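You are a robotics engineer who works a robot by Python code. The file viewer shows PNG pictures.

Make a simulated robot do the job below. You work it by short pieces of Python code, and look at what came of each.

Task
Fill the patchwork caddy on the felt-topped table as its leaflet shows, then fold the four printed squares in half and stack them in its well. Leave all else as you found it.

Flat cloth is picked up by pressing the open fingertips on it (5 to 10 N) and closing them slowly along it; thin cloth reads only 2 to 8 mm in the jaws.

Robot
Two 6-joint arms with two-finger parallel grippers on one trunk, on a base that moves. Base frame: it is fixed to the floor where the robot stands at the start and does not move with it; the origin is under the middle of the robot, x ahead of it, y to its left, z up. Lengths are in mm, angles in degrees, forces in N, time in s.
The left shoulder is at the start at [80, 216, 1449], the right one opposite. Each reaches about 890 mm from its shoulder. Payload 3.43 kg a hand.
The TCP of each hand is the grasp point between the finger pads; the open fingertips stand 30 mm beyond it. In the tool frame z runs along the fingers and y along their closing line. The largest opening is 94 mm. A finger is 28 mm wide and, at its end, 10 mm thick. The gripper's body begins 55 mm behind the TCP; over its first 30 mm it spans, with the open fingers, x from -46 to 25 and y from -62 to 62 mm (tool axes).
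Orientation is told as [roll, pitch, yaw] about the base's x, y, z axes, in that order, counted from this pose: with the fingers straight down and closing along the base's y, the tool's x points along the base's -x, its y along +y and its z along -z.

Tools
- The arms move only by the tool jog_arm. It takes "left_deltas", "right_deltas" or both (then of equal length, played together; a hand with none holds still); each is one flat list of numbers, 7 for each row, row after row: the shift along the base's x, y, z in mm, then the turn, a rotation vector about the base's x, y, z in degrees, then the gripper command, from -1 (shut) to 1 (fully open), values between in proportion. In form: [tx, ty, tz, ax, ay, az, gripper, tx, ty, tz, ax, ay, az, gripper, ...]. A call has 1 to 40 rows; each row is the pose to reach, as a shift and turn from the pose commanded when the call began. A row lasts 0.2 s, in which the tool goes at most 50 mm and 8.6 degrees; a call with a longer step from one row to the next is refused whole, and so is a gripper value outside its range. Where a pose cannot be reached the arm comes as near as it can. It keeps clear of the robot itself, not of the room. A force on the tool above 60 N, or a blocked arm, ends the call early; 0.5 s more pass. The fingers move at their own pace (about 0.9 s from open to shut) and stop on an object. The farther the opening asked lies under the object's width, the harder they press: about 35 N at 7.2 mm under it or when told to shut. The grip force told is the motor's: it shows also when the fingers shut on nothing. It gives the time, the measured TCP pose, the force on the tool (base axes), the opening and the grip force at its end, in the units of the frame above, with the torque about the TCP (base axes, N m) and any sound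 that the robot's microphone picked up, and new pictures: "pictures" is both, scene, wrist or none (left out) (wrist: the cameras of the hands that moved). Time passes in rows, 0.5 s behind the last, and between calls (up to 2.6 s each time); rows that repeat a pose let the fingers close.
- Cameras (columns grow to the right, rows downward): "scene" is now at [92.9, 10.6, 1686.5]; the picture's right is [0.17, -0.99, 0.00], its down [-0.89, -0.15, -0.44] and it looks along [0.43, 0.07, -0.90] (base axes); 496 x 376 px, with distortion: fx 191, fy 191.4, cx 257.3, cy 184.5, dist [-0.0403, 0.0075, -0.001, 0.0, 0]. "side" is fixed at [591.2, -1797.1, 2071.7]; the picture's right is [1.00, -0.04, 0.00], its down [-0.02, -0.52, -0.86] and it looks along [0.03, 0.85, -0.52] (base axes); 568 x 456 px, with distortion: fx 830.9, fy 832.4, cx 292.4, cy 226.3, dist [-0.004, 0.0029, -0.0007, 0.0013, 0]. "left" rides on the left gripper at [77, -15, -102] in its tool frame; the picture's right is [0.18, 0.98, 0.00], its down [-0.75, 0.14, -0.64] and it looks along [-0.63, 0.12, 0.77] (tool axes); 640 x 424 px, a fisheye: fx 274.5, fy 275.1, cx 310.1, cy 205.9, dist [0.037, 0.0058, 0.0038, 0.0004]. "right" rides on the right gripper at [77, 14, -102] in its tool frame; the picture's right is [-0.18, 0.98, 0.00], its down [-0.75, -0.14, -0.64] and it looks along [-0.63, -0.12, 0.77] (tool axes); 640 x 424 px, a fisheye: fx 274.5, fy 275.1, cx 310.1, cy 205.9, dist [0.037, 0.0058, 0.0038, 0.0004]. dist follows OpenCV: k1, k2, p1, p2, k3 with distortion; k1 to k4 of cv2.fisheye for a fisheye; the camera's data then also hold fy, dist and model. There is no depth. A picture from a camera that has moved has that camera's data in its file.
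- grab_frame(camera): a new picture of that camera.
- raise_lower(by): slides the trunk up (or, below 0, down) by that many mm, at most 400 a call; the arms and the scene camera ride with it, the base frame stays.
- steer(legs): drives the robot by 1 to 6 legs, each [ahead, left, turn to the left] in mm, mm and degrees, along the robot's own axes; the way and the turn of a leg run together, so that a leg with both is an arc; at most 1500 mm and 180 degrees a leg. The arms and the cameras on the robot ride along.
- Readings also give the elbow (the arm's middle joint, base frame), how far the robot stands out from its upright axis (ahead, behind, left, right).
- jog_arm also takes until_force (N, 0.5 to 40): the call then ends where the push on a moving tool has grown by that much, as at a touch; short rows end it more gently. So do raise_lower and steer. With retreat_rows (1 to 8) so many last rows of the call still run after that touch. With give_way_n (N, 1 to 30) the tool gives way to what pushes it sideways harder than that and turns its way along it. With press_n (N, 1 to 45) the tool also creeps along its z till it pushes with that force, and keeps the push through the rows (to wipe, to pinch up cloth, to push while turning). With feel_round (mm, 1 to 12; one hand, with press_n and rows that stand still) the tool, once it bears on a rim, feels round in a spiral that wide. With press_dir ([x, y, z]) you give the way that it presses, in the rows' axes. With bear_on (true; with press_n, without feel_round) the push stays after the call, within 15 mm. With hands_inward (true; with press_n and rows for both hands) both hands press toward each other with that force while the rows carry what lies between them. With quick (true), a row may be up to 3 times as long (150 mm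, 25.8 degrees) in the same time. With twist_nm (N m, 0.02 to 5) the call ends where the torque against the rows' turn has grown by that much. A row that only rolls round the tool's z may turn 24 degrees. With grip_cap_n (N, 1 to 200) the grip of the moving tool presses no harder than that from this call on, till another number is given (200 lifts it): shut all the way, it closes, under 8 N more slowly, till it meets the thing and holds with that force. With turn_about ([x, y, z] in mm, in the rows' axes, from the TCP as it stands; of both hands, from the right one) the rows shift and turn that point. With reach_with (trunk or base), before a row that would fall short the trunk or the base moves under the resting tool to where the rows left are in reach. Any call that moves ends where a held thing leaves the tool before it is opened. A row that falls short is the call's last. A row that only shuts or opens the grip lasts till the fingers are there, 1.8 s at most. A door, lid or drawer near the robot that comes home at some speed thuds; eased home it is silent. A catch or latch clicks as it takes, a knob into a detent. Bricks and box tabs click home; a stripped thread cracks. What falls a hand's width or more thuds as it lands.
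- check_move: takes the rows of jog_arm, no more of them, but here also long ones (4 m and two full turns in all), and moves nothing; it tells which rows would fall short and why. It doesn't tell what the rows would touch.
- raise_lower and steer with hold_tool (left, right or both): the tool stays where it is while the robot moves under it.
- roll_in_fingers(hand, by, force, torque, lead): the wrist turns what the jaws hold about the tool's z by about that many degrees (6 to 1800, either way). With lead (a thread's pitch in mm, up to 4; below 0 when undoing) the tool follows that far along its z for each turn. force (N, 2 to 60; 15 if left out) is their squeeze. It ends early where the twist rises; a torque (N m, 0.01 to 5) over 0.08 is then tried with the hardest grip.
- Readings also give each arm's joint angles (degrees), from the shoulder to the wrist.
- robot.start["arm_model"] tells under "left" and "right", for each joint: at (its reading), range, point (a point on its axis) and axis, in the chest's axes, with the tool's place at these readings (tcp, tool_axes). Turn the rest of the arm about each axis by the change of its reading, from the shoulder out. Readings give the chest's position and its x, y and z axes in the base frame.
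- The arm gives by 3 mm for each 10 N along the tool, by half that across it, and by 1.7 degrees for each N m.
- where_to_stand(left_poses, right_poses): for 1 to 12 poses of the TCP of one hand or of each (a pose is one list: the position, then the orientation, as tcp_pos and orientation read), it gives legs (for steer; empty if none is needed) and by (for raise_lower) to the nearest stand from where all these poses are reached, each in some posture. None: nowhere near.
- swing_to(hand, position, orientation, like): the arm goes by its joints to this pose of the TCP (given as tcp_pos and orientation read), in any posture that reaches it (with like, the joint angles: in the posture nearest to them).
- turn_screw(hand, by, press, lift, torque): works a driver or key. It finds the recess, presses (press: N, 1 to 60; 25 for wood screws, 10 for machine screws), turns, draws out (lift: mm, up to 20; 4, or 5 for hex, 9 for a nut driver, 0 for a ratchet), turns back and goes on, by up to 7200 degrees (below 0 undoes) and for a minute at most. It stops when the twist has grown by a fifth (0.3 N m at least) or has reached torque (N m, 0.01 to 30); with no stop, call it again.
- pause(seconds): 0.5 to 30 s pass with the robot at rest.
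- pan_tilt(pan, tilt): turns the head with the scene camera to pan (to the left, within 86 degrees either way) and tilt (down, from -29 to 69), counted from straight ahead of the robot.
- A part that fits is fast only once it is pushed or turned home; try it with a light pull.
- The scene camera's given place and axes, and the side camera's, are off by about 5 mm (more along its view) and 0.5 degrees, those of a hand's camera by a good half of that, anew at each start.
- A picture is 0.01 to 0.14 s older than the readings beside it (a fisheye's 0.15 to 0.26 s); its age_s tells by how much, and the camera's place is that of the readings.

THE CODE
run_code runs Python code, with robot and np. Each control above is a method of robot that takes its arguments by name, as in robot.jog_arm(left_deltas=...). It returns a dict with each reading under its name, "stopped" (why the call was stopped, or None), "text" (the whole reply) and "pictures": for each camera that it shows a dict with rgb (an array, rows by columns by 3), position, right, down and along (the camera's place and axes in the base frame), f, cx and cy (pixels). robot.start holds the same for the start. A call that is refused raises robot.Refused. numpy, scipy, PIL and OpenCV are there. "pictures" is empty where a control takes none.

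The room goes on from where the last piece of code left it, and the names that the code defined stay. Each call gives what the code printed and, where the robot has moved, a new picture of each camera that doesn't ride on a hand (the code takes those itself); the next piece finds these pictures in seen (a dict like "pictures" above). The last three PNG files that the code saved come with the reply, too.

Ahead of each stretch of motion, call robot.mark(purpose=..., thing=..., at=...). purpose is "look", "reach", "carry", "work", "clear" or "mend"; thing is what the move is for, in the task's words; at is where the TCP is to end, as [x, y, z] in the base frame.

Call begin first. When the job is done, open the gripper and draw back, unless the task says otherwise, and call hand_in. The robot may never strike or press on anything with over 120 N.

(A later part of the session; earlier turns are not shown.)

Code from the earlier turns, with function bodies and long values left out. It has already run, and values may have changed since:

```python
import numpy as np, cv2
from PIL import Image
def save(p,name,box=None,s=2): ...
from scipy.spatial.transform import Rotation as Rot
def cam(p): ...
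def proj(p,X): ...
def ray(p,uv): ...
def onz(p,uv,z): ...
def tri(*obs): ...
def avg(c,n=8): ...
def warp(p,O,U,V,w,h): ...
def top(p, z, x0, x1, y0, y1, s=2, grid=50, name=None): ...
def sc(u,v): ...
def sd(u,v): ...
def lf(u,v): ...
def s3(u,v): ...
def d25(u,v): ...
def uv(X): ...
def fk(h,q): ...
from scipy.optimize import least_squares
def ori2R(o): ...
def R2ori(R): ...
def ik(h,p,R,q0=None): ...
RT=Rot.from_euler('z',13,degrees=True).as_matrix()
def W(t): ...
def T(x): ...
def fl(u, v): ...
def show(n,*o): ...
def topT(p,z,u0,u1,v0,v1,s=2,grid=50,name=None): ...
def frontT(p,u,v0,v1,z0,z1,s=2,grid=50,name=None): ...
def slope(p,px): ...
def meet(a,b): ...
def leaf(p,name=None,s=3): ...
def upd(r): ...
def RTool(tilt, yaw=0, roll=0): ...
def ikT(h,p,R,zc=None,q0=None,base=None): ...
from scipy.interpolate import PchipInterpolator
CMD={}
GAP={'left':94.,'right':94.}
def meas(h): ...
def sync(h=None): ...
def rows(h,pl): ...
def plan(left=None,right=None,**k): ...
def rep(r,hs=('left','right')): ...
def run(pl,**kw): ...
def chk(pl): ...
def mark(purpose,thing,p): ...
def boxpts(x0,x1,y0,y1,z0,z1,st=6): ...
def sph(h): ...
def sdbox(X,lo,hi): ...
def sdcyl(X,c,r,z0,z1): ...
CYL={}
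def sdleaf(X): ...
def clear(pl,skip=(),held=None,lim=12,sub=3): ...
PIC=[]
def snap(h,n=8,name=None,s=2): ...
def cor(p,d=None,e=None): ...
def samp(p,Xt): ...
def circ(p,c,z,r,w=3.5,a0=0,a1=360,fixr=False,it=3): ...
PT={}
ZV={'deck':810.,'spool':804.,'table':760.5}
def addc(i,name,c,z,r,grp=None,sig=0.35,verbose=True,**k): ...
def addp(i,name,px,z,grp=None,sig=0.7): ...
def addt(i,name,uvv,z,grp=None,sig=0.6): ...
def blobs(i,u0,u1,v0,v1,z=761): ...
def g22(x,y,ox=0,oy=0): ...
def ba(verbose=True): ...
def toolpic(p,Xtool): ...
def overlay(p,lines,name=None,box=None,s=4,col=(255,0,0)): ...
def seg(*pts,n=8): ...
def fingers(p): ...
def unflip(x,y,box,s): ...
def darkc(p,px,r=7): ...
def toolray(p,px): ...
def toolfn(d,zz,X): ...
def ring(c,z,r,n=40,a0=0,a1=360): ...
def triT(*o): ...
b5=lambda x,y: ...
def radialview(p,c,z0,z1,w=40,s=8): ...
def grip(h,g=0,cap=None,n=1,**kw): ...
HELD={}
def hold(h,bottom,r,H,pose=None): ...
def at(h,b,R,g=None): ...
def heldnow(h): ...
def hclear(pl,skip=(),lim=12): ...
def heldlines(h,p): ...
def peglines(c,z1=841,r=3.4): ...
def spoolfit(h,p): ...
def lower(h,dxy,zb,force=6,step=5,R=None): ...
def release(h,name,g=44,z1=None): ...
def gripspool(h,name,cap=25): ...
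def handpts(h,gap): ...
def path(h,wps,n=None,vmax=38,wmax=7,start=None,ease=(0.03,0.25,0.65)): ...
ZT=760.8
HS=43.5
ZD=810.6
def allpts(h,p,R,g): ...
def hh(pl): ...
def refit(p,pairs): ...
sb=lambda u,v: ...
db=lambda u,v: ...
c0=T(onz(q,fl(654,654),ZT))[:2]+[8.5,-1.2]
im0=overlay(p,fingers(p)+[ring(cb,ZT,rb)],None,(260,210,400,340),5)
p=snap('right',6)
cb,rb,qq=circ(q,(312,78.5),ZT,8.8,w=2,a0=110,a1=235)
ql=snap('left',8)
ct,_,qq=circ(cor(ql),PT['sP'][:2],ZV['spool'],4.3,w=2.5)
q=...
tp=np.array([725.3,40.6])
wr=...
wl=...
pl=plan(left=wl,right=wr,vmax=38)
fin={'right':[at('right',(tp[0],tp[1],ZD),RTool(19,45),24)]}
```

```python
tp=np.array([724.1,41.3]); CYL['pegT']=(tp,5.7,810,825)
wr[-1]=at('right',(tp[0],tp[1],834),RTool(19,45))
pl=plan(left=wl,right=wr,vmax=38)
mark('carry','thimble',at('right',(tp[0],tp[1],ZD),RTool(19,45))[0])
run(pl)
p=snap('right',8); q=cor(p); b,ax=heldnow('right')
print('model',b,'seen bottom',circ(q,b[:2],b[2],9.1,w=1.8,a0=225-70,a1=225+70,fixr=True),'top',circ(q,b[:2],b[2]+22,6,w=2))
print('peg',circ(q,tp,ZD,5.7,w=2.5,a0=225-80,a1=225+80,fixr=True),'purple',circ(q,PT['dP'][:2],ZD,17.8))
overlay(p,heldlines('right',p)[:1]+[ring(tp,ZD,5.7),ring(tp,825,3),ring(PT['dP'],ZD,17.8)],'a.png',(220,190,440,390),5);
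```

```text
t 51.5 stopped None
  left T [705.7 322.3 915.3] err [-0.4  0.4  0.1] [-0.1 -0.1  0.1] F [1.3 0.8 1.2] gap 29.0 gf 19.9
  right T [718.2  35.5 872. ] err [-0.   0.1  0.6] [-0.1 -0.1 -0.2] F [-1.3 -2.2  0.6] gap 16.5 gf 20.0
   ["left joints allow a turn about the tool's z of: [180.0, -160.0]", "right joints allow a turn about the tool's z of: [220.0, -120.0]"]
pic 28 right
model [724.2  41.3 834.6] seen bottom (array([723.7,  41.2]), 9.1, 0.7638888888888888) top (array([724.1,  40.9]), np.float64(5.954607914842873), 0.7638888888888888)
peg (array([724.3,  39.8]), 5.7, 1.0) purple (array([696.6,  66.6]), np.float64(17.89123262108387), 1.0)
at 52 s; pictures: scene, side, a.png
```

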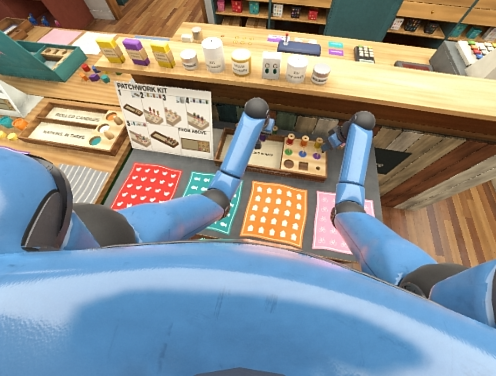

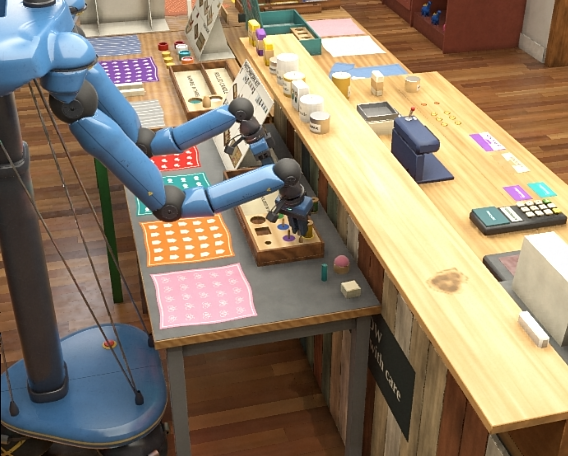

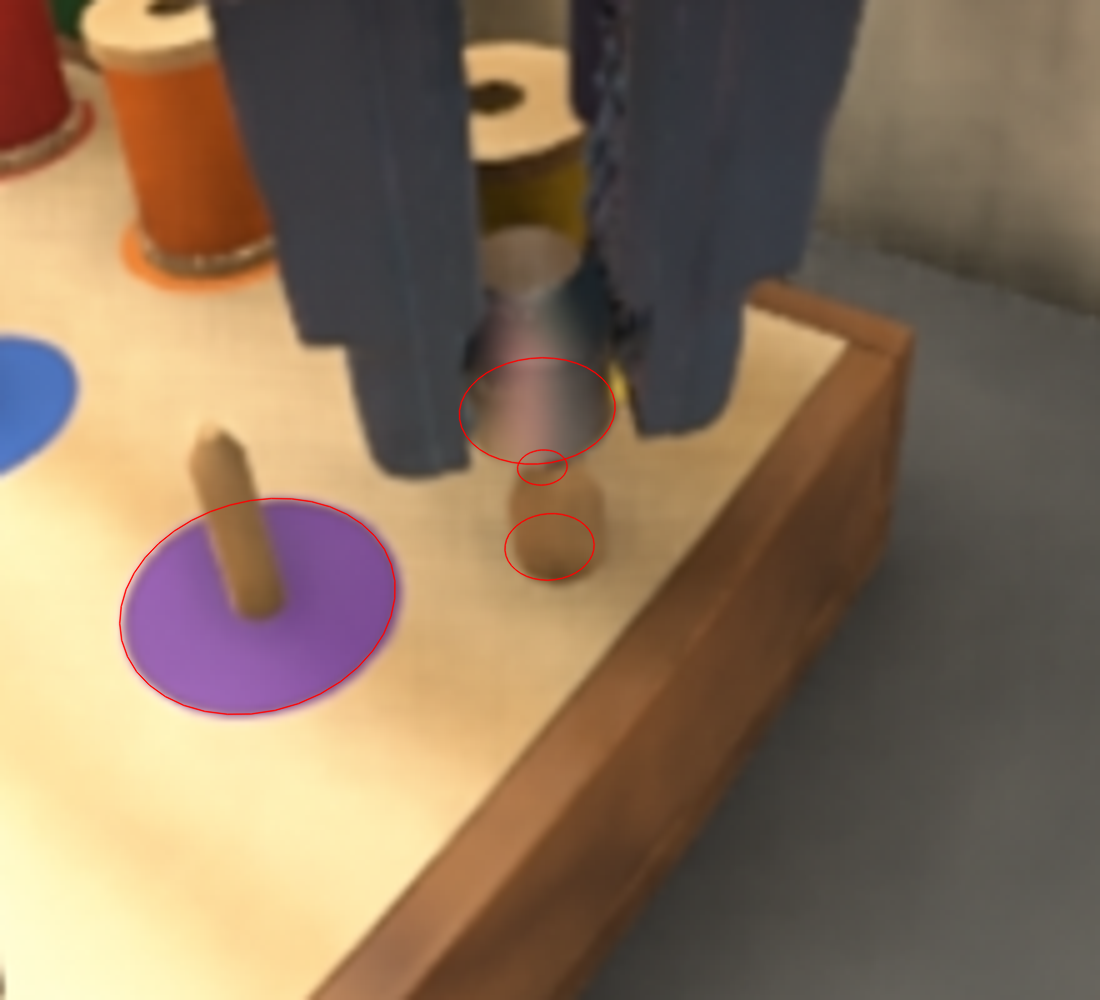

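```python
lower('right',np.array([724.3,40.2])-np.array([723.9,41.1]),ZD-1.5,step=4)
p=snap('right',6)
overlay(p,heldlines('right',p)[:1]+[ring(PT['dP'],ZD,17.8)],'a.png',(220,190,440,390),4);
```

```text
t 53.3 stopped None
  right T [718.2  34.4 848.2] err [-0.4  0.   2.3] [ 0.  -0.3 -0.2] F [-3.2 -0.8  3.3] gap 16.5 gf 19.9
   ["right joints allow a turn about the tool's z of: [220.0, -120.0]"]
  bottom now [724.3  40.4 810.8]
pic 29 right
at 53 s; pictures: scene, side, a.png
```

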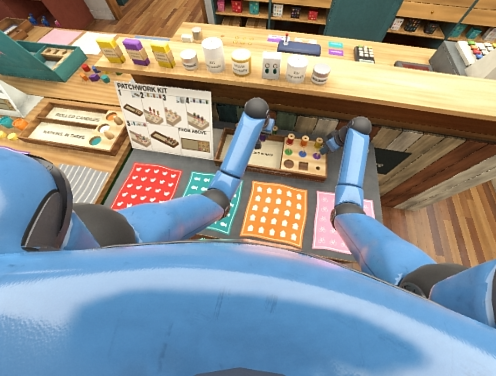

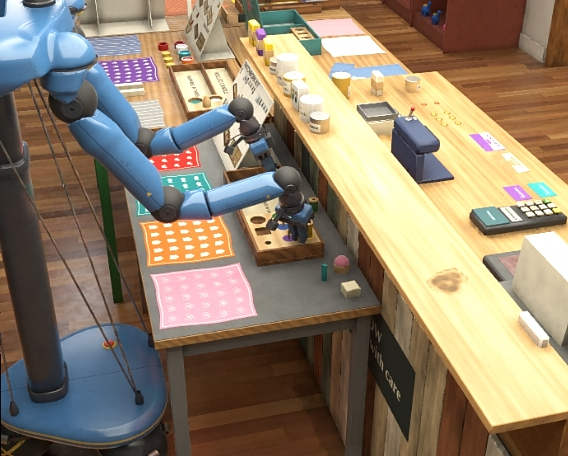

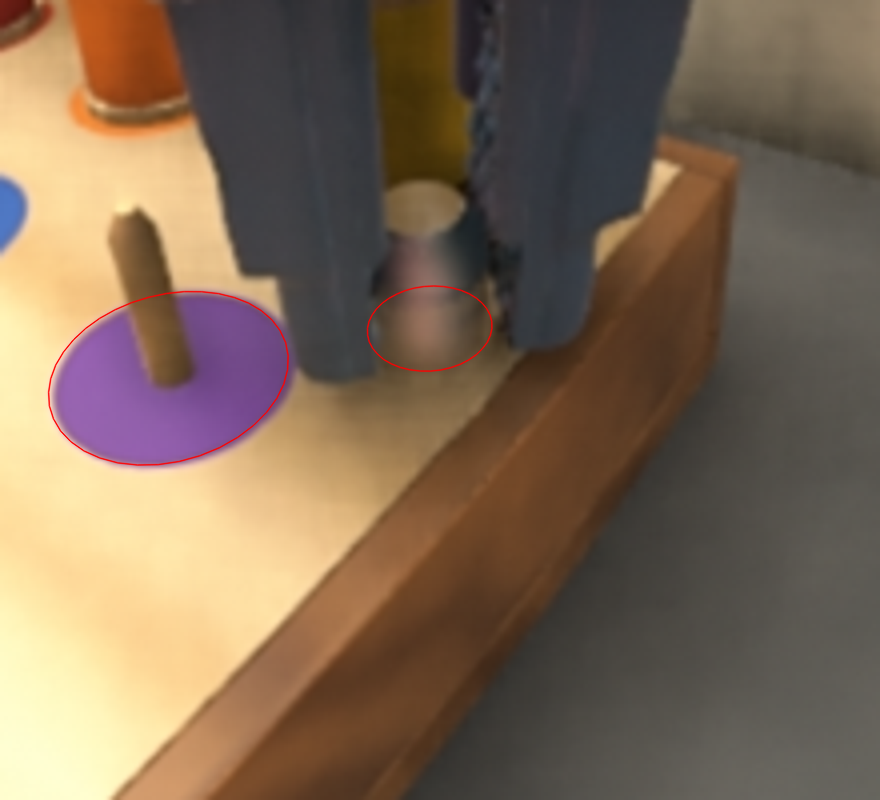

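```python
release('right','thimble',25); del CYL['pegT']
P_,R_=CMD['right']; d=PT['dP']; cn=PT['needle']
wr=[(P_+[-6,-6,32],R_,25),((715,-30,885),RTool(20,22),30),((735,cn[1]-4,862),RTool(21,0),32)]
wl=[at('left',(700,200,864),RTool(24,-14)),at('left',(d[0],d[1]+12,860),RTool(24,-20)),at('left',(d[0],d[1],850),RTool(24,-20))]
pl=plan(left=wl,right=wr,vmax=30)
hclear(pl,lim=16); hh(pl); chk(pl)
fin={'left':[at('left',(d[0],d[1],ZD),RTool(24,-20),42)]}; hclear(fin,skip=('pegP','deck','front','floor'),lim=20)
```

```text
t 54.1 stopped None
  right T [718.7  34.3 846.3] err [ 0.1 -0.1  0.4] [-0.1 -0.2 -0.2] F [-2.  -0.7  0.5] gap 25.5 gf 0.1
   ["right joints allow a turn about the tool's z of: [220.0, -120.0]"]
left 12 rows; near: {('held', 'pegP'): (14.5, 10)}
right 12 rows; near: {('finger', 'deck'): (6.9, 0), ('finger', 'pegP'): (9.7, 0), ('finger', 'yellow'): (12.6, 0), ('finger', 'thimble'): (3.2, 0)}
hand-hand (np.float64(56.0), 11)
every row is in reach
left 1 rows; near: {('finger', 'pegB'): (8.6, 0), ('finger', 'pegG'): (12.0, 0), ('finger', 'red'): (17.8, 0), ('held', 'pegB'): (1.7, 0), ('finger', 'thimble'): (14.4, 0), ('held', 'thimble'): (14.6, 0)}
at 54 s; pictures: scene, side
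```

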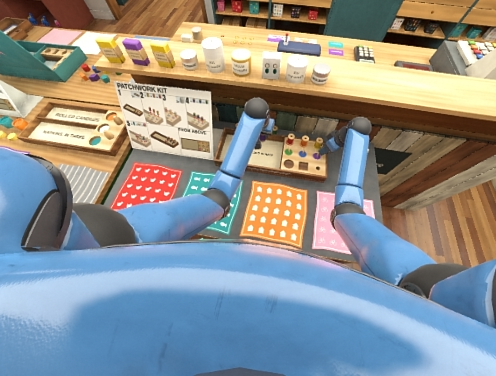

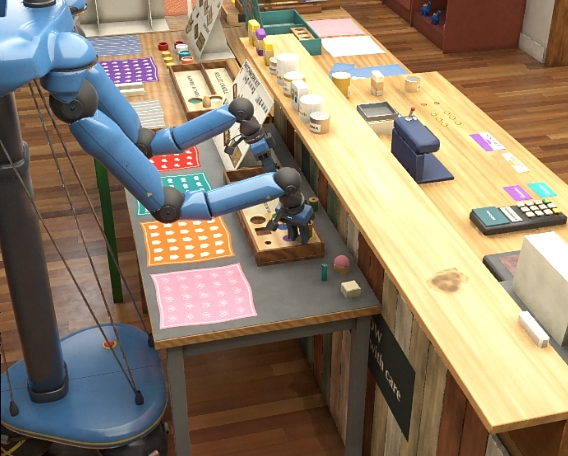

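```python
mark('carry','purple spool',at('left',(d[0],d[1],ZD),RTool(24,-20))[0])
run(pl)
p=snap('left',8); cb,ct=spoolfit('left',p); dc=circ(cor(p),d[:2],ZV['deck'],17.8); print(dc,d)
overlay(p,heldlines('left',p)+peglines(dc[0]),'a.png',(200,170,460,400),3)
pr=snap('right',8,'b.png')
```

```text
t 56.8 stopped None
  left T [687.8  71.1 903.6] err [-0.4  0.1  0.4] [ 0.2 -0.1 -0.1] F [-0.1  1.4  1.6] gap 29.0 gf 20.2
  right T [735.  -95.1 862.7] err [-0.  -0.3  0.7] [0.1 0.1 0.2] F [-2.1 -0.7  2.3] gap 31.5 gf 0.0
   ["left joints allow a turn about the tool's z of: [190.0, -150.0]", "right joints allow a turn about the tool's z of: [180.0, -150.0]"]
pic 30 left
model bottom [696.2  67.5 850.4] seen [692.5  70.4] 0.68 | model top [696.3  67.3 893.9] seen [693.4  68.2] 0.62
(array([695.9,  67. ]), np.float64(17.743741695589783), 0.875) [696.5  67.3 810.6]
pic 31 right
at 57 s; pictures: scene, side, a.png, b.png
```

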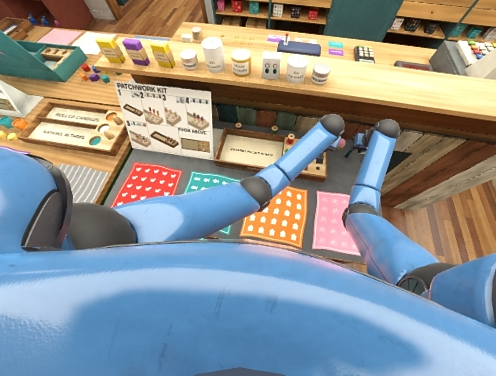

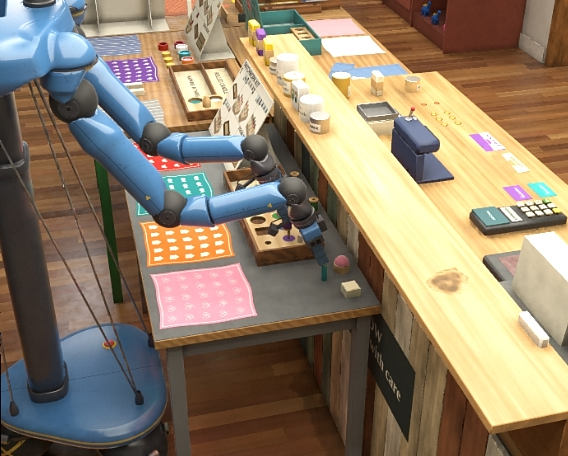

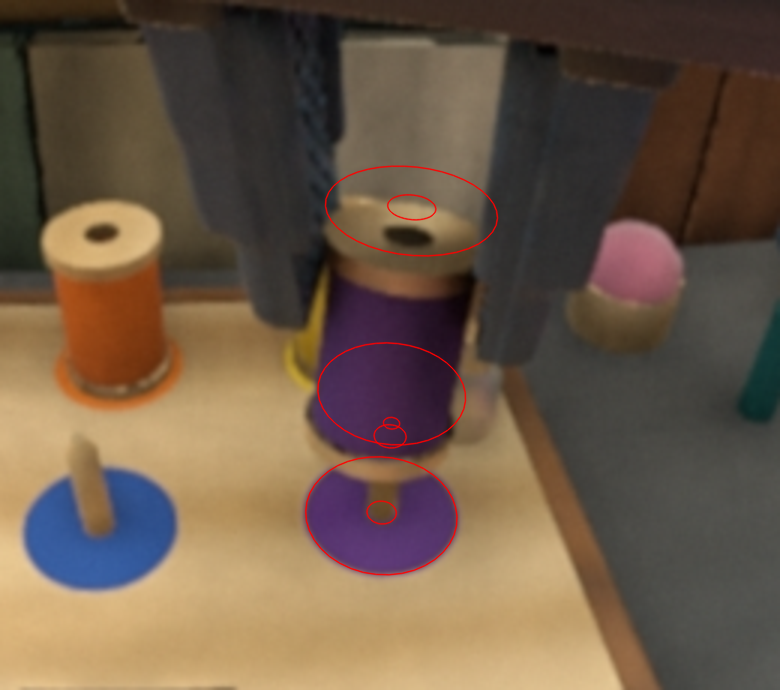

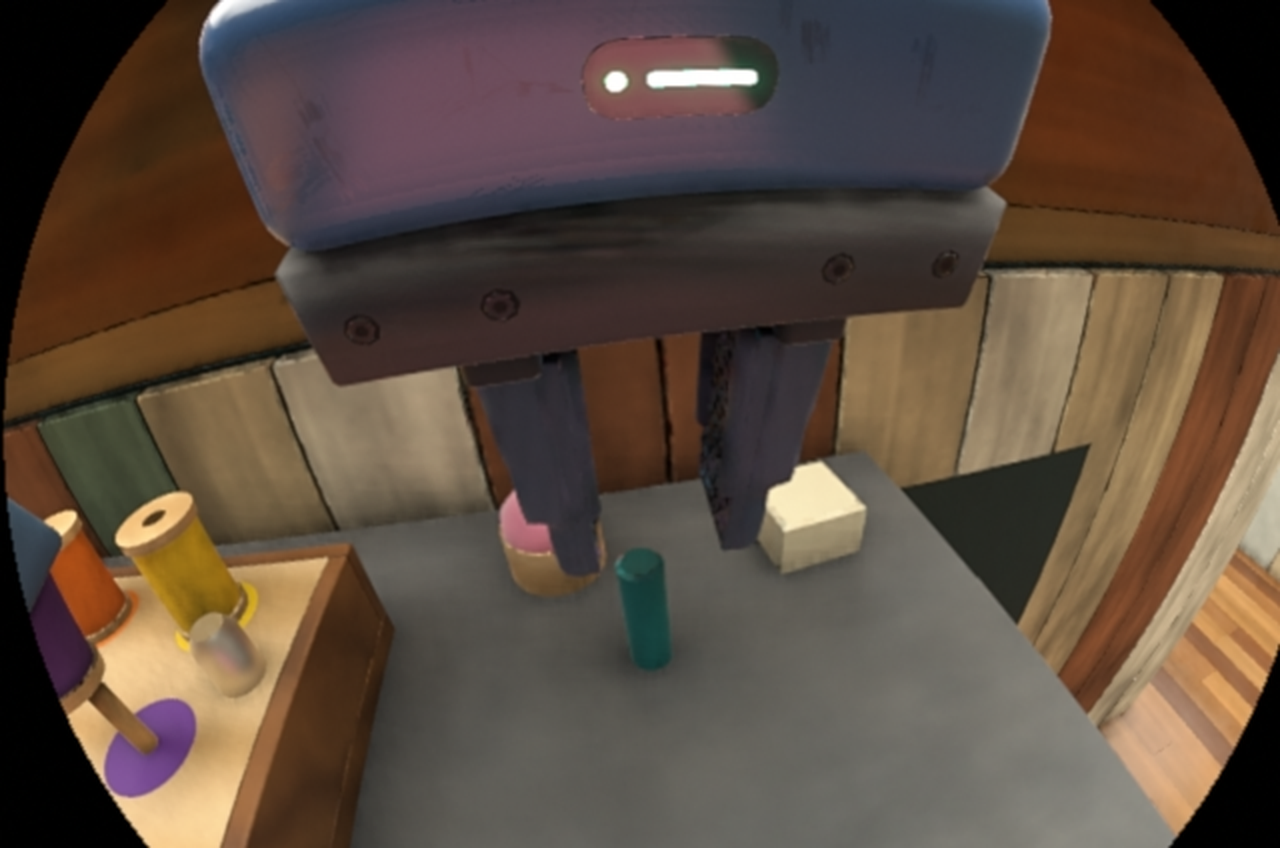

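```python
pL=snap('left',14); pR=snap('right',10)
def enh(p,g=0.7):
    q=dict(p); q['rgb']=(255*(p['rgb']/255.)**g).astype(np.uint8); return q
overlay(enh(pL),[],'a.png',(290,220,375,345),10)
overlay(enh(pR),[],'b.png',(0,260,120,410),8);
```

```text
pic 32 left
pic 33 right
at 57 s; pictures: a.png, b.png
```

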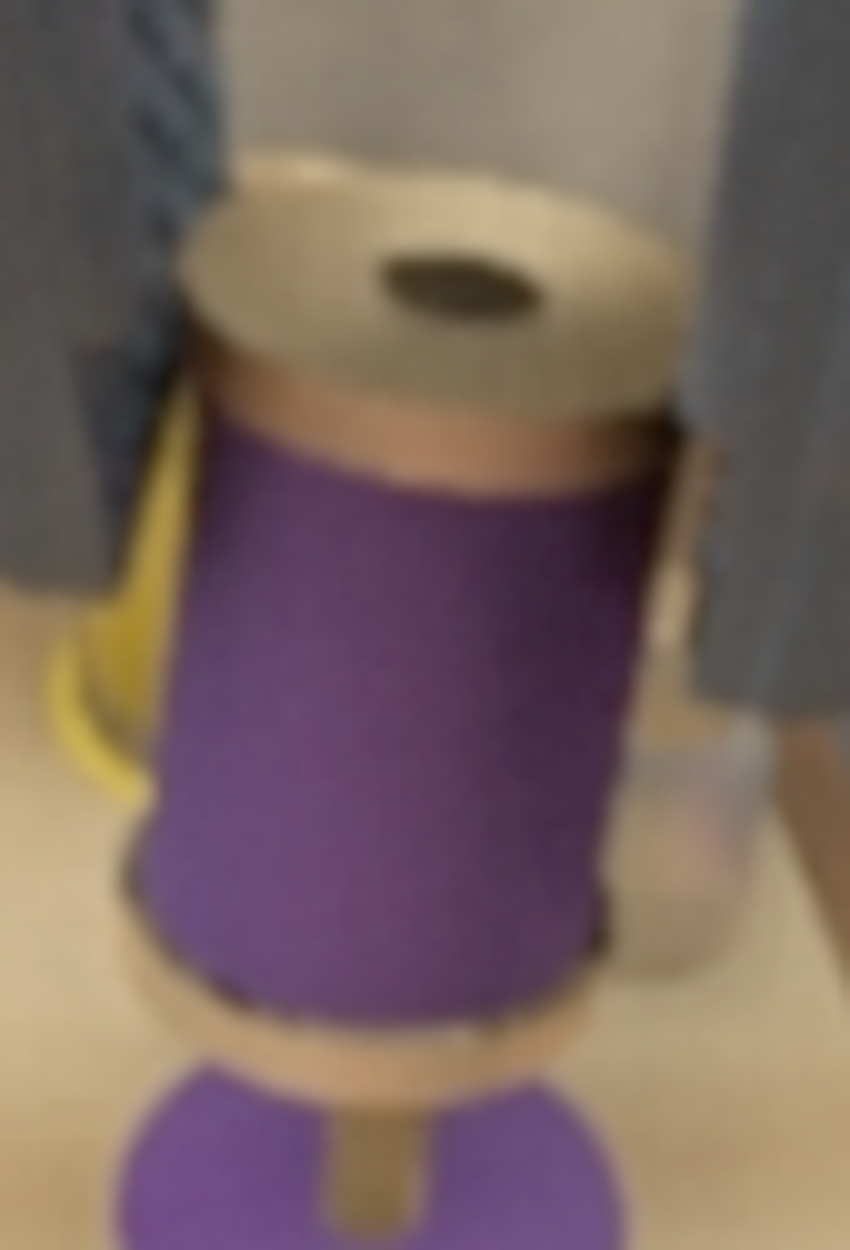

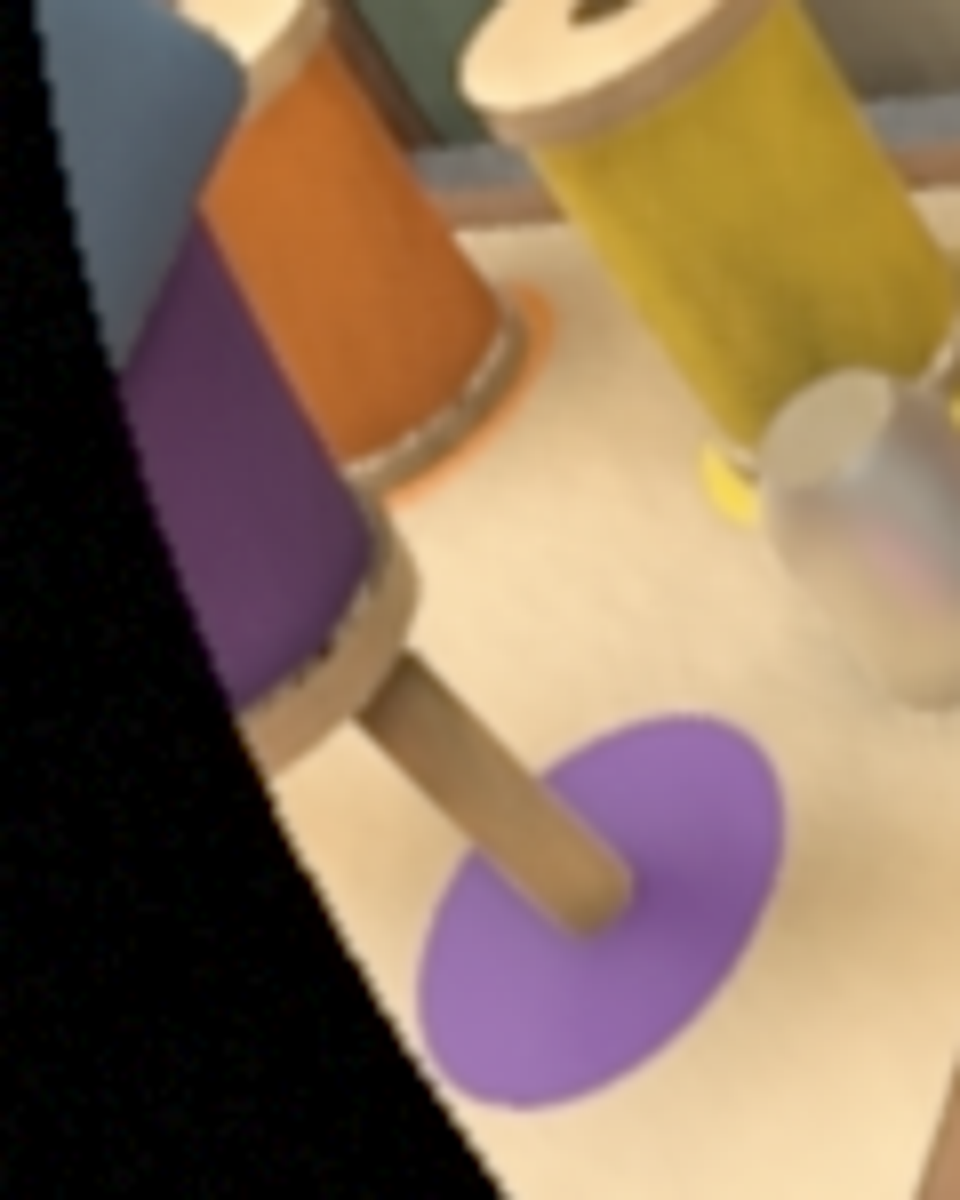

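```python
from scipy.spatial import cKDTree
def fitspool(edges,sil,bore,b0,H=HS,prior=None):
    an=np.linspace(0,2*np.pi,720)
    def f(x):
        b=x[:3]; ax=np.array([x[3],x[4],1.]); ax/=np.linalg.norm(ax); e1=np.cross([0,1,0],ax); e1/=np.linalg.norm(e1); e2=np.cross(ax,e1); res=[]
        for p,z,r,pts in edges:
            zz=H-x[5] if z=='f' else z
            m=proj(p,(b+ax*zz+r*(np.outer(np.cos(an),e1)+np.outer(np.sin(an),e2)))@RT.T)
            for a in pts:
                j=np.argmin(np.linalg.norm(m-a,axis=1)); t=m[(j+1)%719]-m[j-1 if j else 718]; t/=np.linalg.norm(t); res.append(np.cross(np.r_[t,0],np.r_[a-m[j],0])[2]/0.5)
        for p,pts in sil:
            for a in pts:
                C,dd=ray(p,a); C=T(C); dd=T(dd); n=np.cross(dd,ax); n/=np.linalg.norm(n); res.append((abs(n@(C-b))-x[6])/0.25)
        for p,a in bore: res+=list((proj(p,W(b+ax*H))-a)/0.3)
        res+=[(x[5]-4)/0.5,(x[6]-13.5)/0.3]
        return np.array(res)
    s=least_squares(f,np.r_[b0,0,0,4,13.5],loss='soft_l1'); x=s.x; sd=np.sqrt(np.diag(np.linalg.pinv(s.jac.T@s.jac)))
    ax=np.array([x[3],x[4],1.]); ax/=np.linalg.norm(ax)
    print('bottom',x[:3],'+-',sd[:3],'lean deg',np.degrees(x[3:5]),'+-',np.degrees(sd[3:5]),x[5:],'rms',np.sqrt(np.mean(s.fun**2)))
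    return x[:3],ax
A_=lambda pts:[unflip(x,y,(290,220),10) for x,y in pts]; B_=lambda pts:[unflip(x,y,(0,260),8) for x,y in pts]
qL,qR=cor(pL),cor(pR)
print('disc by left',circ(qL,d[:2],ZD,17.8),'by right',circ(qR,d[:2],ZD,17.8))
eL=[(qL,HS,15.1,A_([(250,352),(350,392),(450,413),(550,418),(640,408),(450,172),(550,190),(640,228)])),(qL,'f',15.1,A_([(230,420),(330,470),(430,493),(520,498),(620,487)])),
    (qL,0,15.1,A_([(140,990),(215,1055),(300,1095),(380,1107),(470,1100),(540,1075),(590,1020)]))]
sL=[(qL,A_([(197,480),(160,730),(650,570),(605,820)]))]; bo=[(qL,A_([(462,288)])[0])]
b1,ax1=fitspool(eL,sL,bo,(692,70,846))
b2,ax2=fitspool(eL+[(qR,0,15.1,B_([(275,775),(350,718),(400,655),(420,590)]))],sL+[(qR,B_([(205,220),(335,450)]))],bo,(692,70,846))
P_,R_=meas('left'); print('top in tool',R_.T@(b2+ax2*HS-P_),'was',HELD['left']['b']+HELD['left']['ax']*HS)
```

```text
disc by left (array([695.9,  67. ]), np.float64(17.73392691701509), 0.8888888888888888) by right (array([696.1,  66.7]), np.float64(17.881300066498564), 0.8888888888888888)
bottom [690.   71.1 845.4] +- [0.5 0.3 0.5] lean deg [ 7.5 -4.6] +- [0.4 0.4] [ 4.3 12.9] rms 0.7531260266516546
bottom [690.8  70.8 844.7] +- [0.3 0.2 0.1] lean deg [ 7.7 -4.6] +- [0.4 0.3] [ 4.4 13.1] rms 0.8719805696698946
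top in tool [-2.2 -0.5 18.4] was [-4.5 -0.7 12.6]
at 57 s; pictures: none, as the robot has not moved
```

```python
def rehold(h,b,ax):
    P_,R_=meas(h); H=HELD[h]; e1=np.cross([0,1,0],ax); e1/=np.linalg.norm(e1); e2=np.cross(ax,e1); a=np.linspace(0,2*np.pi,16,endpoint=False)
    X=np.vstack([b+ax*z+H['r']*(np.outer(np.cos(a),e1)+np.outer(np.sin(a),e2)) for z in np.linspace(0,H['H'],5)])
    H.update(b=R_.T@(b-P_),ax=R_.T@ax,pts=(X-P_)@R_)
rehold('left',b2,ax2)
P_,R_=meas('left'); rv=np.cross(ax2,[0,0,1]); Rn=Rot.from_rotvec(rv/np.linalg.norm(rv)*np.arccos(ax2[2])).as_matrix()@R_
pl=plan(left=[at('left',(696.2,67.1,846),Rn)],vmax=10,wmax=4)
hclear(pl,lim=16); hclear({'left':[at('left',(696.2,67.1,846),Rn,0),at('left',(696.2,67.1,ZD),Rn,42)]},skip=('pegP','deck'),lim=16)
mark('mend','purple spool',at('left',(d[0],d[1],ZD),Rn)[0])
run(pl)
p=snap('left',8); cb,ct=spoolfit('left',p); dc=circ(cor(p),d[:2],ZV['deck'],17.8); print(dc,d)
pR=snap('right',6)
overlay(enh(p),heldlines('left',p)+peglines(dc[0]),'a.png',(270,200,400,380),6)
overlay(pR,[(l) for l in heldlines('left',p)]+peglines(dc[0]),'b.png',(0,260,120,410),6);
```

```text
left 5 rows; near: {('held', 'pegP'): (5.7, 0)}
left 2 rows; near: {('held', 'thimble'): (14.7, 1)}
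t 57.9 stopped None
  left T [684.9  72.2 903.6] err [-0.5  0.1 -0.2] [ 0.  -0.2 -0.1] F [ 0.7 -0.1 -0.2] gap 29.0 gf 19.8
   ["left joints allow a turn about the tool's z of: [190.0, -150.0]"]
pic 34 left
model bottom [695.8  67.2 845.8] seen [695.5  67.2] 0.81 | model top [695.7  67.2 889.3] seen [695.6  67.2] 0.94
(array([696.9,  66.8]), np.float64(17.79639885531499), 1.0) [696.5  67.3 810.6]
pic 35 right
at 58 s; pictures: scene, side, a.png, b.png
```

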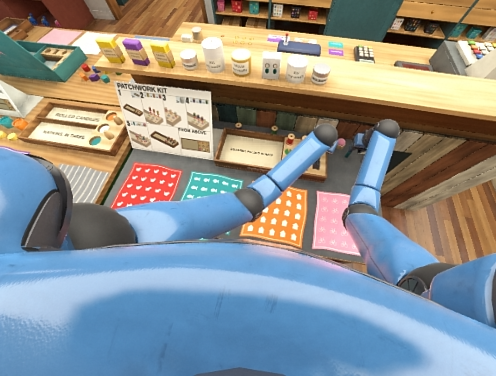

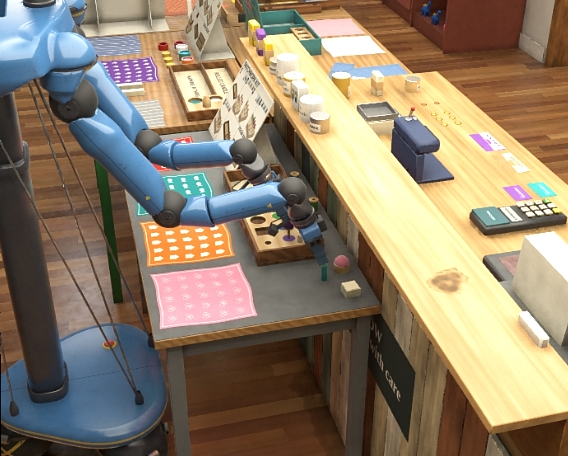

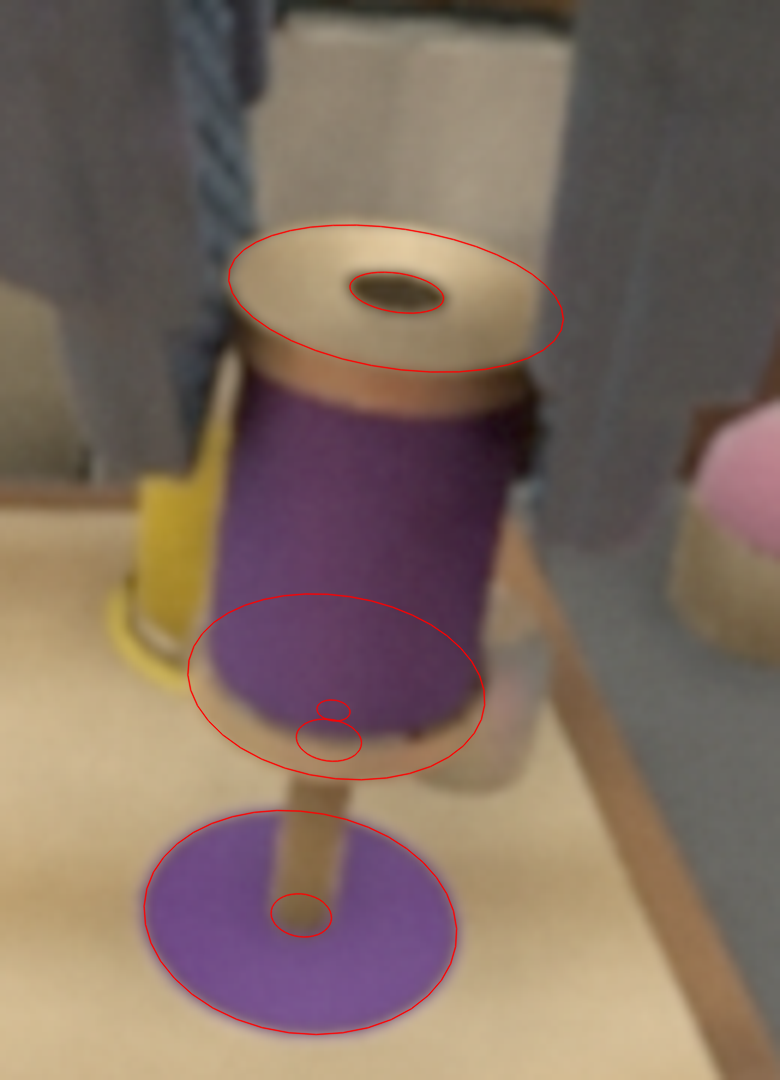

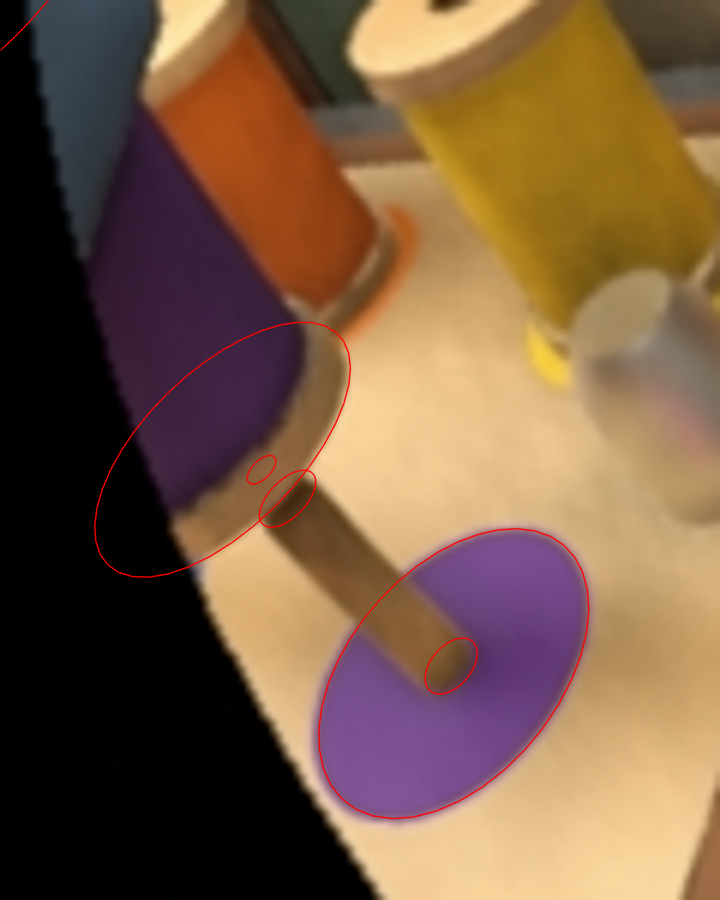

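```python
mark('carry','purple spool',at('left',(d[0],d[1],ZD),Rn)[0])
lower('left',np.array([696.4,66.9])-np.array([695.7,67.2]),ZD-2.0)
p=snap('left',6); overlay(enh(p),heldlines('left',p),'a.png',(270,200,400,380),4);
```

```text
t 60.0 stopped None
  left T [685.7  71.9 867.9] err [-0.4  0.1  1.3] [-0.1 -0.4 -0.1] F [0.4 0.5 4.6] gap 29.0 gf 20.0
   ["left joints allow a turn about the tool's z of: [190.0, -150.0]"]
  bottom now [696.9  66.8 810.2]
pic 36 left
at 60 s; pictures: scene, side, a.png
```

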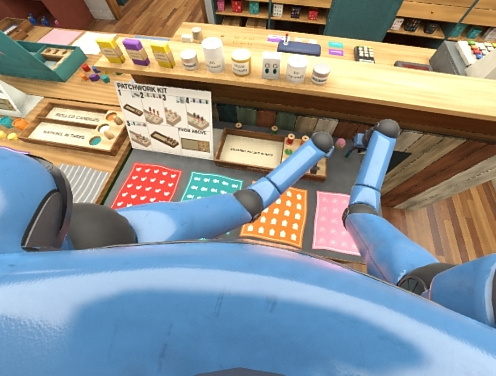

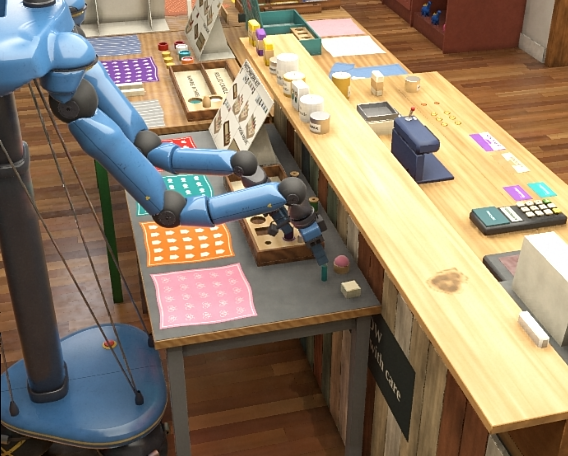

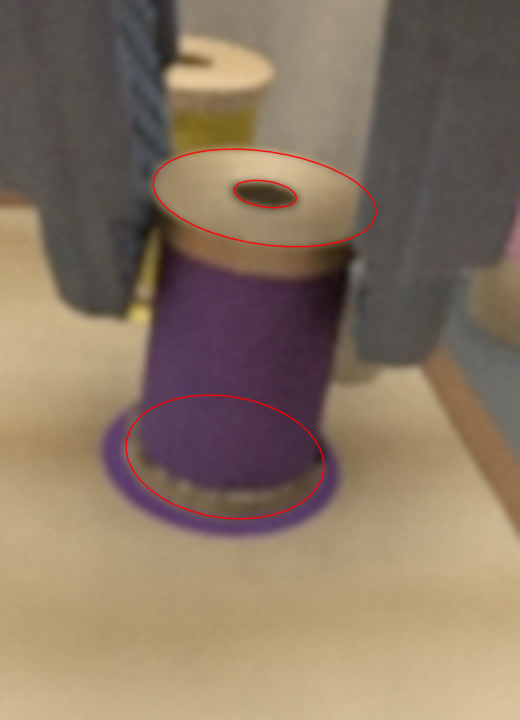

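```python
release('left','purple',42); CYL['purple']=(PT['dP'][:2],15,ZD,ZD+HS)
q=cor(PIC[35]); nb=circ(q,cn[:2],ZT,7.5,w=2,a0=100,a1=250); nt=circ(q,cn[:2],808,7,w=2); print('needle',nb,nt)
P_,R_=CMD['left']; cb_=PT['sB']
wl=[(P_+[-8,3,36],R_,42),((705,220,912),RTool(29,-10),44),((765,430,885),RTool(29),46),((800,cb_[1],848),RTool(28),46),((cb_[0]-4.5,cb_[1],808),RTool(22),46)]
wr=[((nb[0][0]-8,nb[0][1],820),RTool(20),30)]
pl=plan(left=wl,right=wr,vmax=38)
hclear(pl,lim=16); hh(pl); chk(pl)
```

```text
t 60.8 stopped None
  left T [686.   71.8 866. ] err [-0.1  0.1 -0.6] [-0.1 -0.4 -0.2] F [-0.6  1.1  2.2] gap 42.0 gf 0.1
   ["left joints allow a turn about the tool's z of: [190.0, -150.0]"]
needle (array([755.9, -90.2]), np.float64(7.569301412201138), 1.0) (array([755.9, -89.9]), np.float64(7.910741034340666), 0.7638888888888888)
left 16 rows; near: {('finger', 'purple'): (5.8, 0), ('finger', 'back'): (9.5, 15), ('finger', 'blue'): (8.2, 15), ('finger', 'table'): (13.9, 15)}
right 16 rows; near: {('finger', 'needle'): (7.2, 8), ('finger', 'pin'): (9.1, 15)}
hand-hand (np.float64(68.9), 0)
every row is in reach
at 61 s; pictures: scene, side
```

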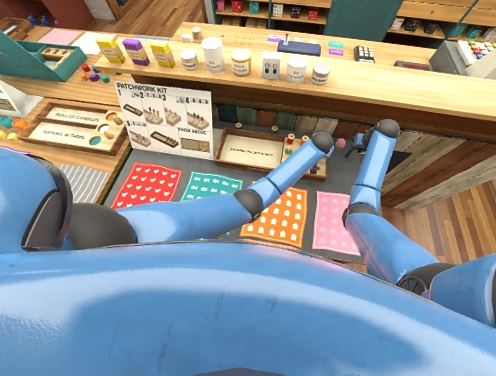

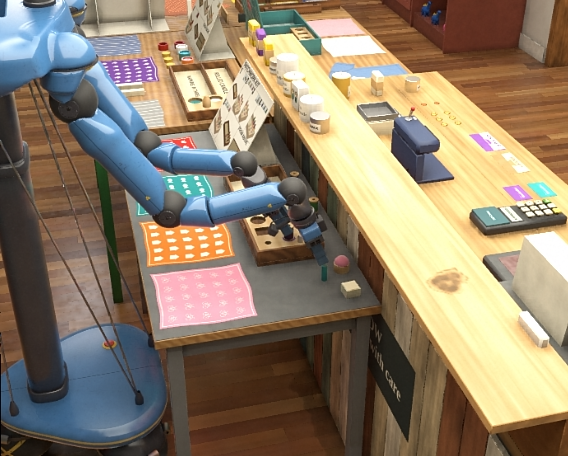

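```python
def path(h,wps,n=None,vmax=38,wmax=7,start=None,ease=(0.03,0.25,0.65)):
    p0,Rr=start if start else CMD[h]; ps=[np.array(p0,float)]; Rs=[Rr]; gs=[GAP[h]]; vs=[]
    for w in wps:
        p,R,g=w[:3]; vs.append(w[3] if len(w)>3 else vmax)
        ps.append(np.array(p,float) if p is not None else ps[-1]); Rs.append(R if R is not None else Rs[-1]); gs.append(g if g is not None else gs[-1])
    rv=np.array([Rot.from_matrix(R@Rs[0].T).as_rotvec() for R in Rs]); ps=np.array(ps)
    d=[max(np.linalg.norm(ps[i+1]-ps[i])/vs[i],np.degrees(np.linalg.norm(rv[i+1]-rv[i]))/wmax,0.3) for i in range(len(ps)-1)]
    t=np.r_[0,np.cumsum(d)]; f=PchipInterpolator(t,np.c_[ps,rv])
    N=n or max(3,int(np.ceil(t[-1]+0.5+len(ease)-sum(ease))))
    while True:
        w=np.ones(N); w[0]=0.5
        for k,e in enumerate(ease[:N-1]): w[-1-k]=e
        s=np.minimum(np.cumsum(w)/w.sum()*t[-1],t[-1])
        Y=np.array([f(a) for a in s]); Y0=np.vstack([np.r_[ps[0],0,0,0],Y]); dd=np.diff(Y0,axis=0)
        if n or (np.linalg.norm(dd[:,:3],axis=1).max()<49 and np.degrees(np.linalg.norm(dd[:,3:],axis=1)).max()<8.4): break
        N+=1
    return [(y[:3],Rot.from_rotvec(y[3:]).as_matrix()@Rs[0],float(np.interp(a,t,gs))) for y,a in zip(Y,s)]
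wl=[(P_+[-8,3,36],R_,42,26),((705,220,912),RTool(29,-10),44,42),((765,430,885),RTool(29),46,42),((800,cb_[1],848),RTool(28),46,28),((cb_[0]-4,cb_[1],808),RTool(22),46,20)]
pl=plan(left=wl,right=wr,vmax=38)
hclear(pl,lim=16)
mark('reach','blue spool and needle case',(cb_[0]-4,cb_[1],808))
run(pl)
p=snap('left',6); print(circ(cor(p),cb_[:2],ZV['spool'],4.3,w=2.5))
pr=snap('right',6); print(circ(cor(pr),cn[:2],ZT,7.5,w=2,a0=100,a1=250))
overlay(enh(p),fingers(p)+[ring(cb_,804.3,15)],'a.png',(180,140,460,340),3);
overlay(pr,fingers(pr)+[ring(nb[0],ZT,7.5),ring(nb[0],808,7.5)],'b.png',(180,140,480,360),4);
```

```text
left 19 rows; near: {('finger', 'purple'): (5.4, 0), ('finger', 'back'): (10.0, 18), ('finger', 'blue'): (8.2, 18), ('finger', 'table'): (13.9, 18)}
right 19 rows; near: {('finger', 'needle'): (7.2, 10), ('finger', 'pin'): (9.1, 18)}
t 65.1 stopped None
  left T [815.3 459.3 807.6] err [-0.8  0.4 -0.4] [ 0.1 -0.2 -0.2] F [0.2 0.1 1.1] gap 45.0 gf 0.2
  right T [747.5 -90.1 820.2] err [-0.4  0.1  0.2] [-0.  -0.  -0.1] F [-2.3 -1.2  1.8] gap 31.5 gf 0.1
   ["left joints allow a turn about the tool's z of: [170.0, -170.0]", "right joints allow a turn about the tool's z of: [180.0, -150.0]"]
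pic 37 left
(array([818.5, 458.9]), np.float64(4.445532246471595), 0.9305555555555556)
pic 38 right
(array([755.9, -90.2]), np.float64(7.549044129355647), 1.0)
at 65 s; pictures: scene, side, a.png, b.png
```

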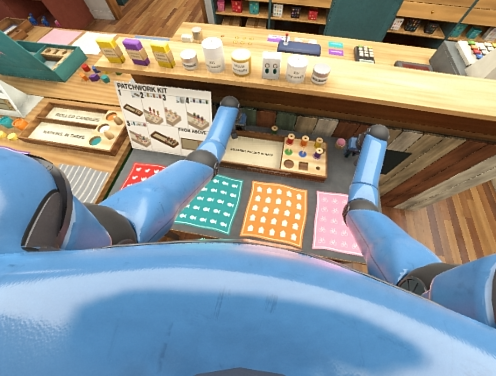

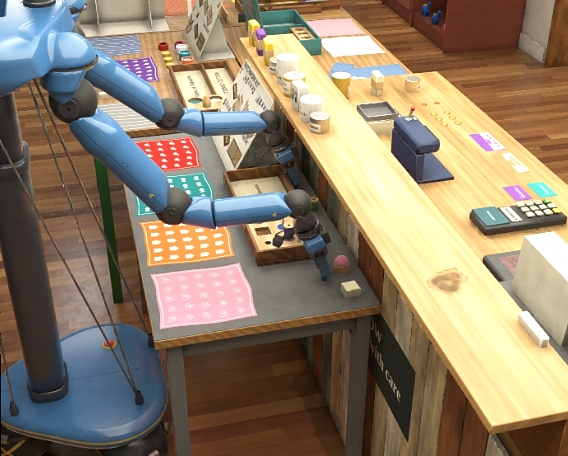

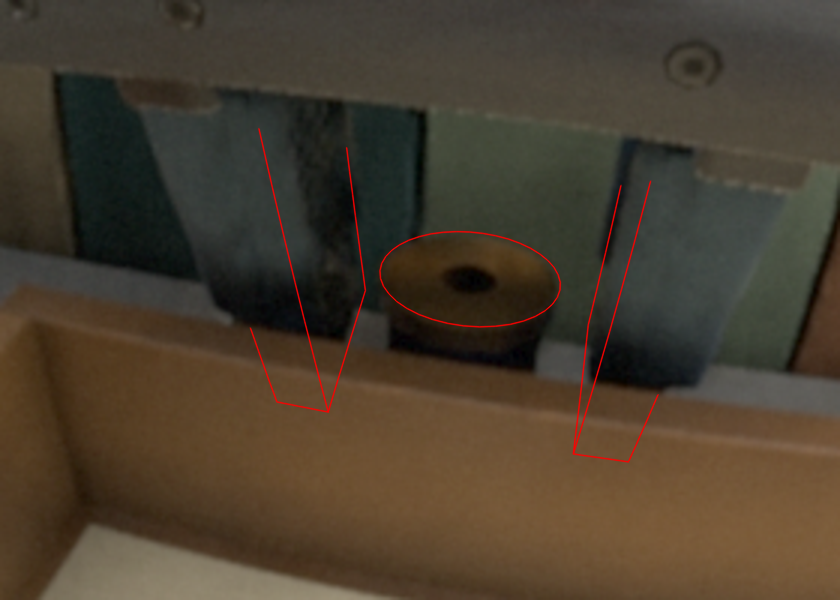

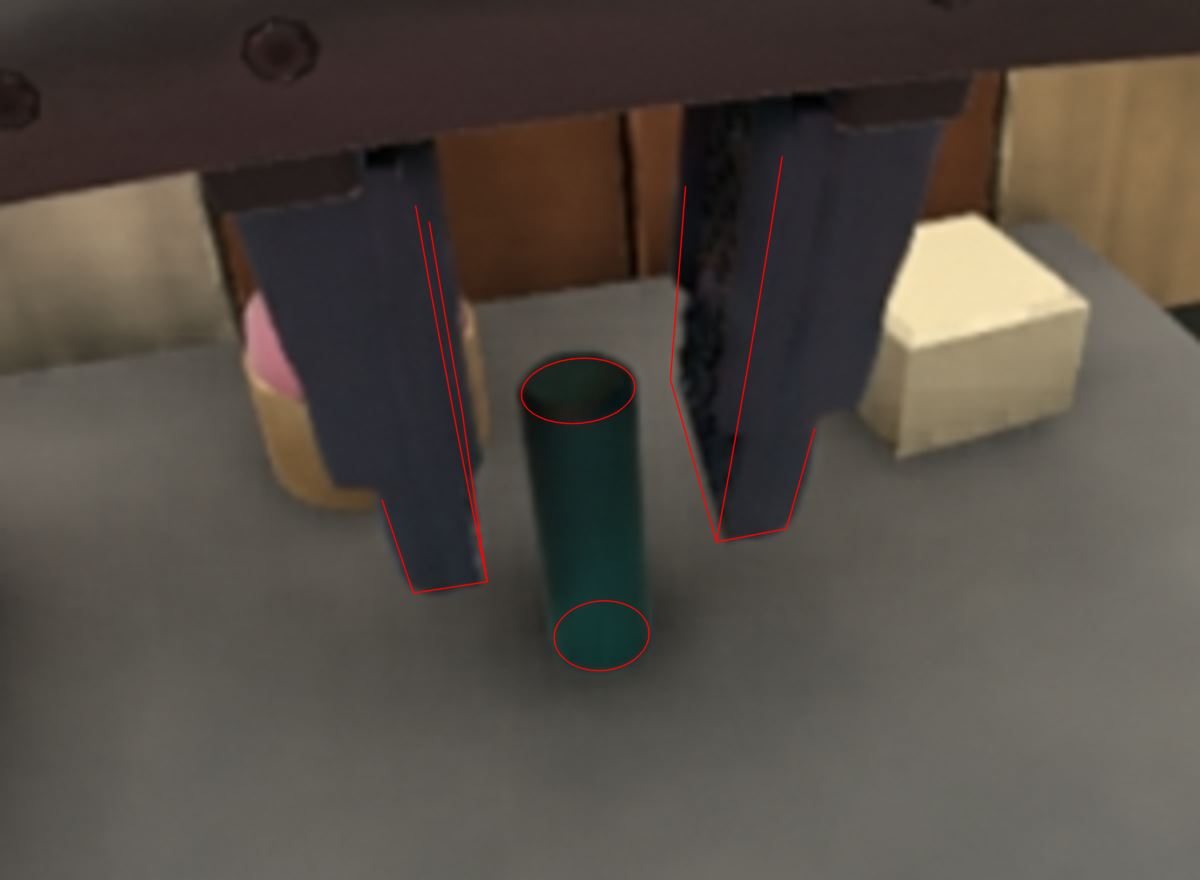

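```python
CYL['blue']=(np.array([818.5,458.9]),15,ZT,ZT+HS)
ct=gripspool('left','blue',32)
d=PT['dB']
wl=[at('left',(ct[0]+1,ct[1],790),RTool(27))+(20,),at('left',(817,ct[1]-5,828),RTool(33))+(22,),at('left',(765,400,852),RTool(29))+(36,),at('left',(699,215,862),RTool(23,-8))+(40,),at('left',(d[0],d[1],851),RTool(22,-10))+(30,)]
pl=plan(left=wl); hclear(pl,skip=('table',),lim=18); hh(pl)
r=robot.check_move(**{h+'_deltas':rows(h,x) for h,x in pl.items()}); print(r['text'])
if 'every row' in r['text']:
    mark('carry','blue spool',at('left',(d[0],d[1],ZD),RTool(22,-10))[0])
    run(pl)
    p=snap('left',8); cb,ct=spoolfit('left',p); dc=circ(cor(p),d[:2],ZV['deck'],17.8); print(dc,d)
    overlay(enh(p),heldlines('left',p)+peglines(dc[0]),'a.png',(250,190,420,380),5)
```

```text
t 66.1 stopped None
  left T [815.8 459.3 808. ] err [-0.3  0.4  0. ] [ 0.1 -0.2 -0.2] F [0.2 0.5 0.8] gap 27.0 gf 35.6
   ["left joints allow a turn about the tool's z of: [170.0, -170.0]"]
pic 39 left
top seen [820.9 459. ] 0.9166666666666666 was [818.5 458.9]
left 16 rows; near: {('finger', 'back'): (11.0, 0), ('held', 'back'): (16.0, 3), ('held', 'floor'): (17.2, 0), ('held', 'pegB'): (12.5, 13)}
hand-hand (np.float64(113.3), 15)
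every row is in reach
t 69.5 stopped None
  left T [691.2 133.6 898.3] err [-0.8  0.2  0.1] [ 0.2 -0.2  0. ] F [-1.   3.   0.5] gap 27.0 gf 35.4
   ["left joints allow a turn about the tool's z of: [190.0, -140.0]"]
pic 40 left
model bottom [696.1 132.7 851.1] seen [695.8 132.1] 0.82 | model top [696.1 132.6 894.6] seen [696.1 132.5] 1.0
(array([696.3, 130.2]), np.float64(17.642024037794517), 1.0) [696.7 132.3 810.6]
at 70 s; pictures: scene, side, a.png
```

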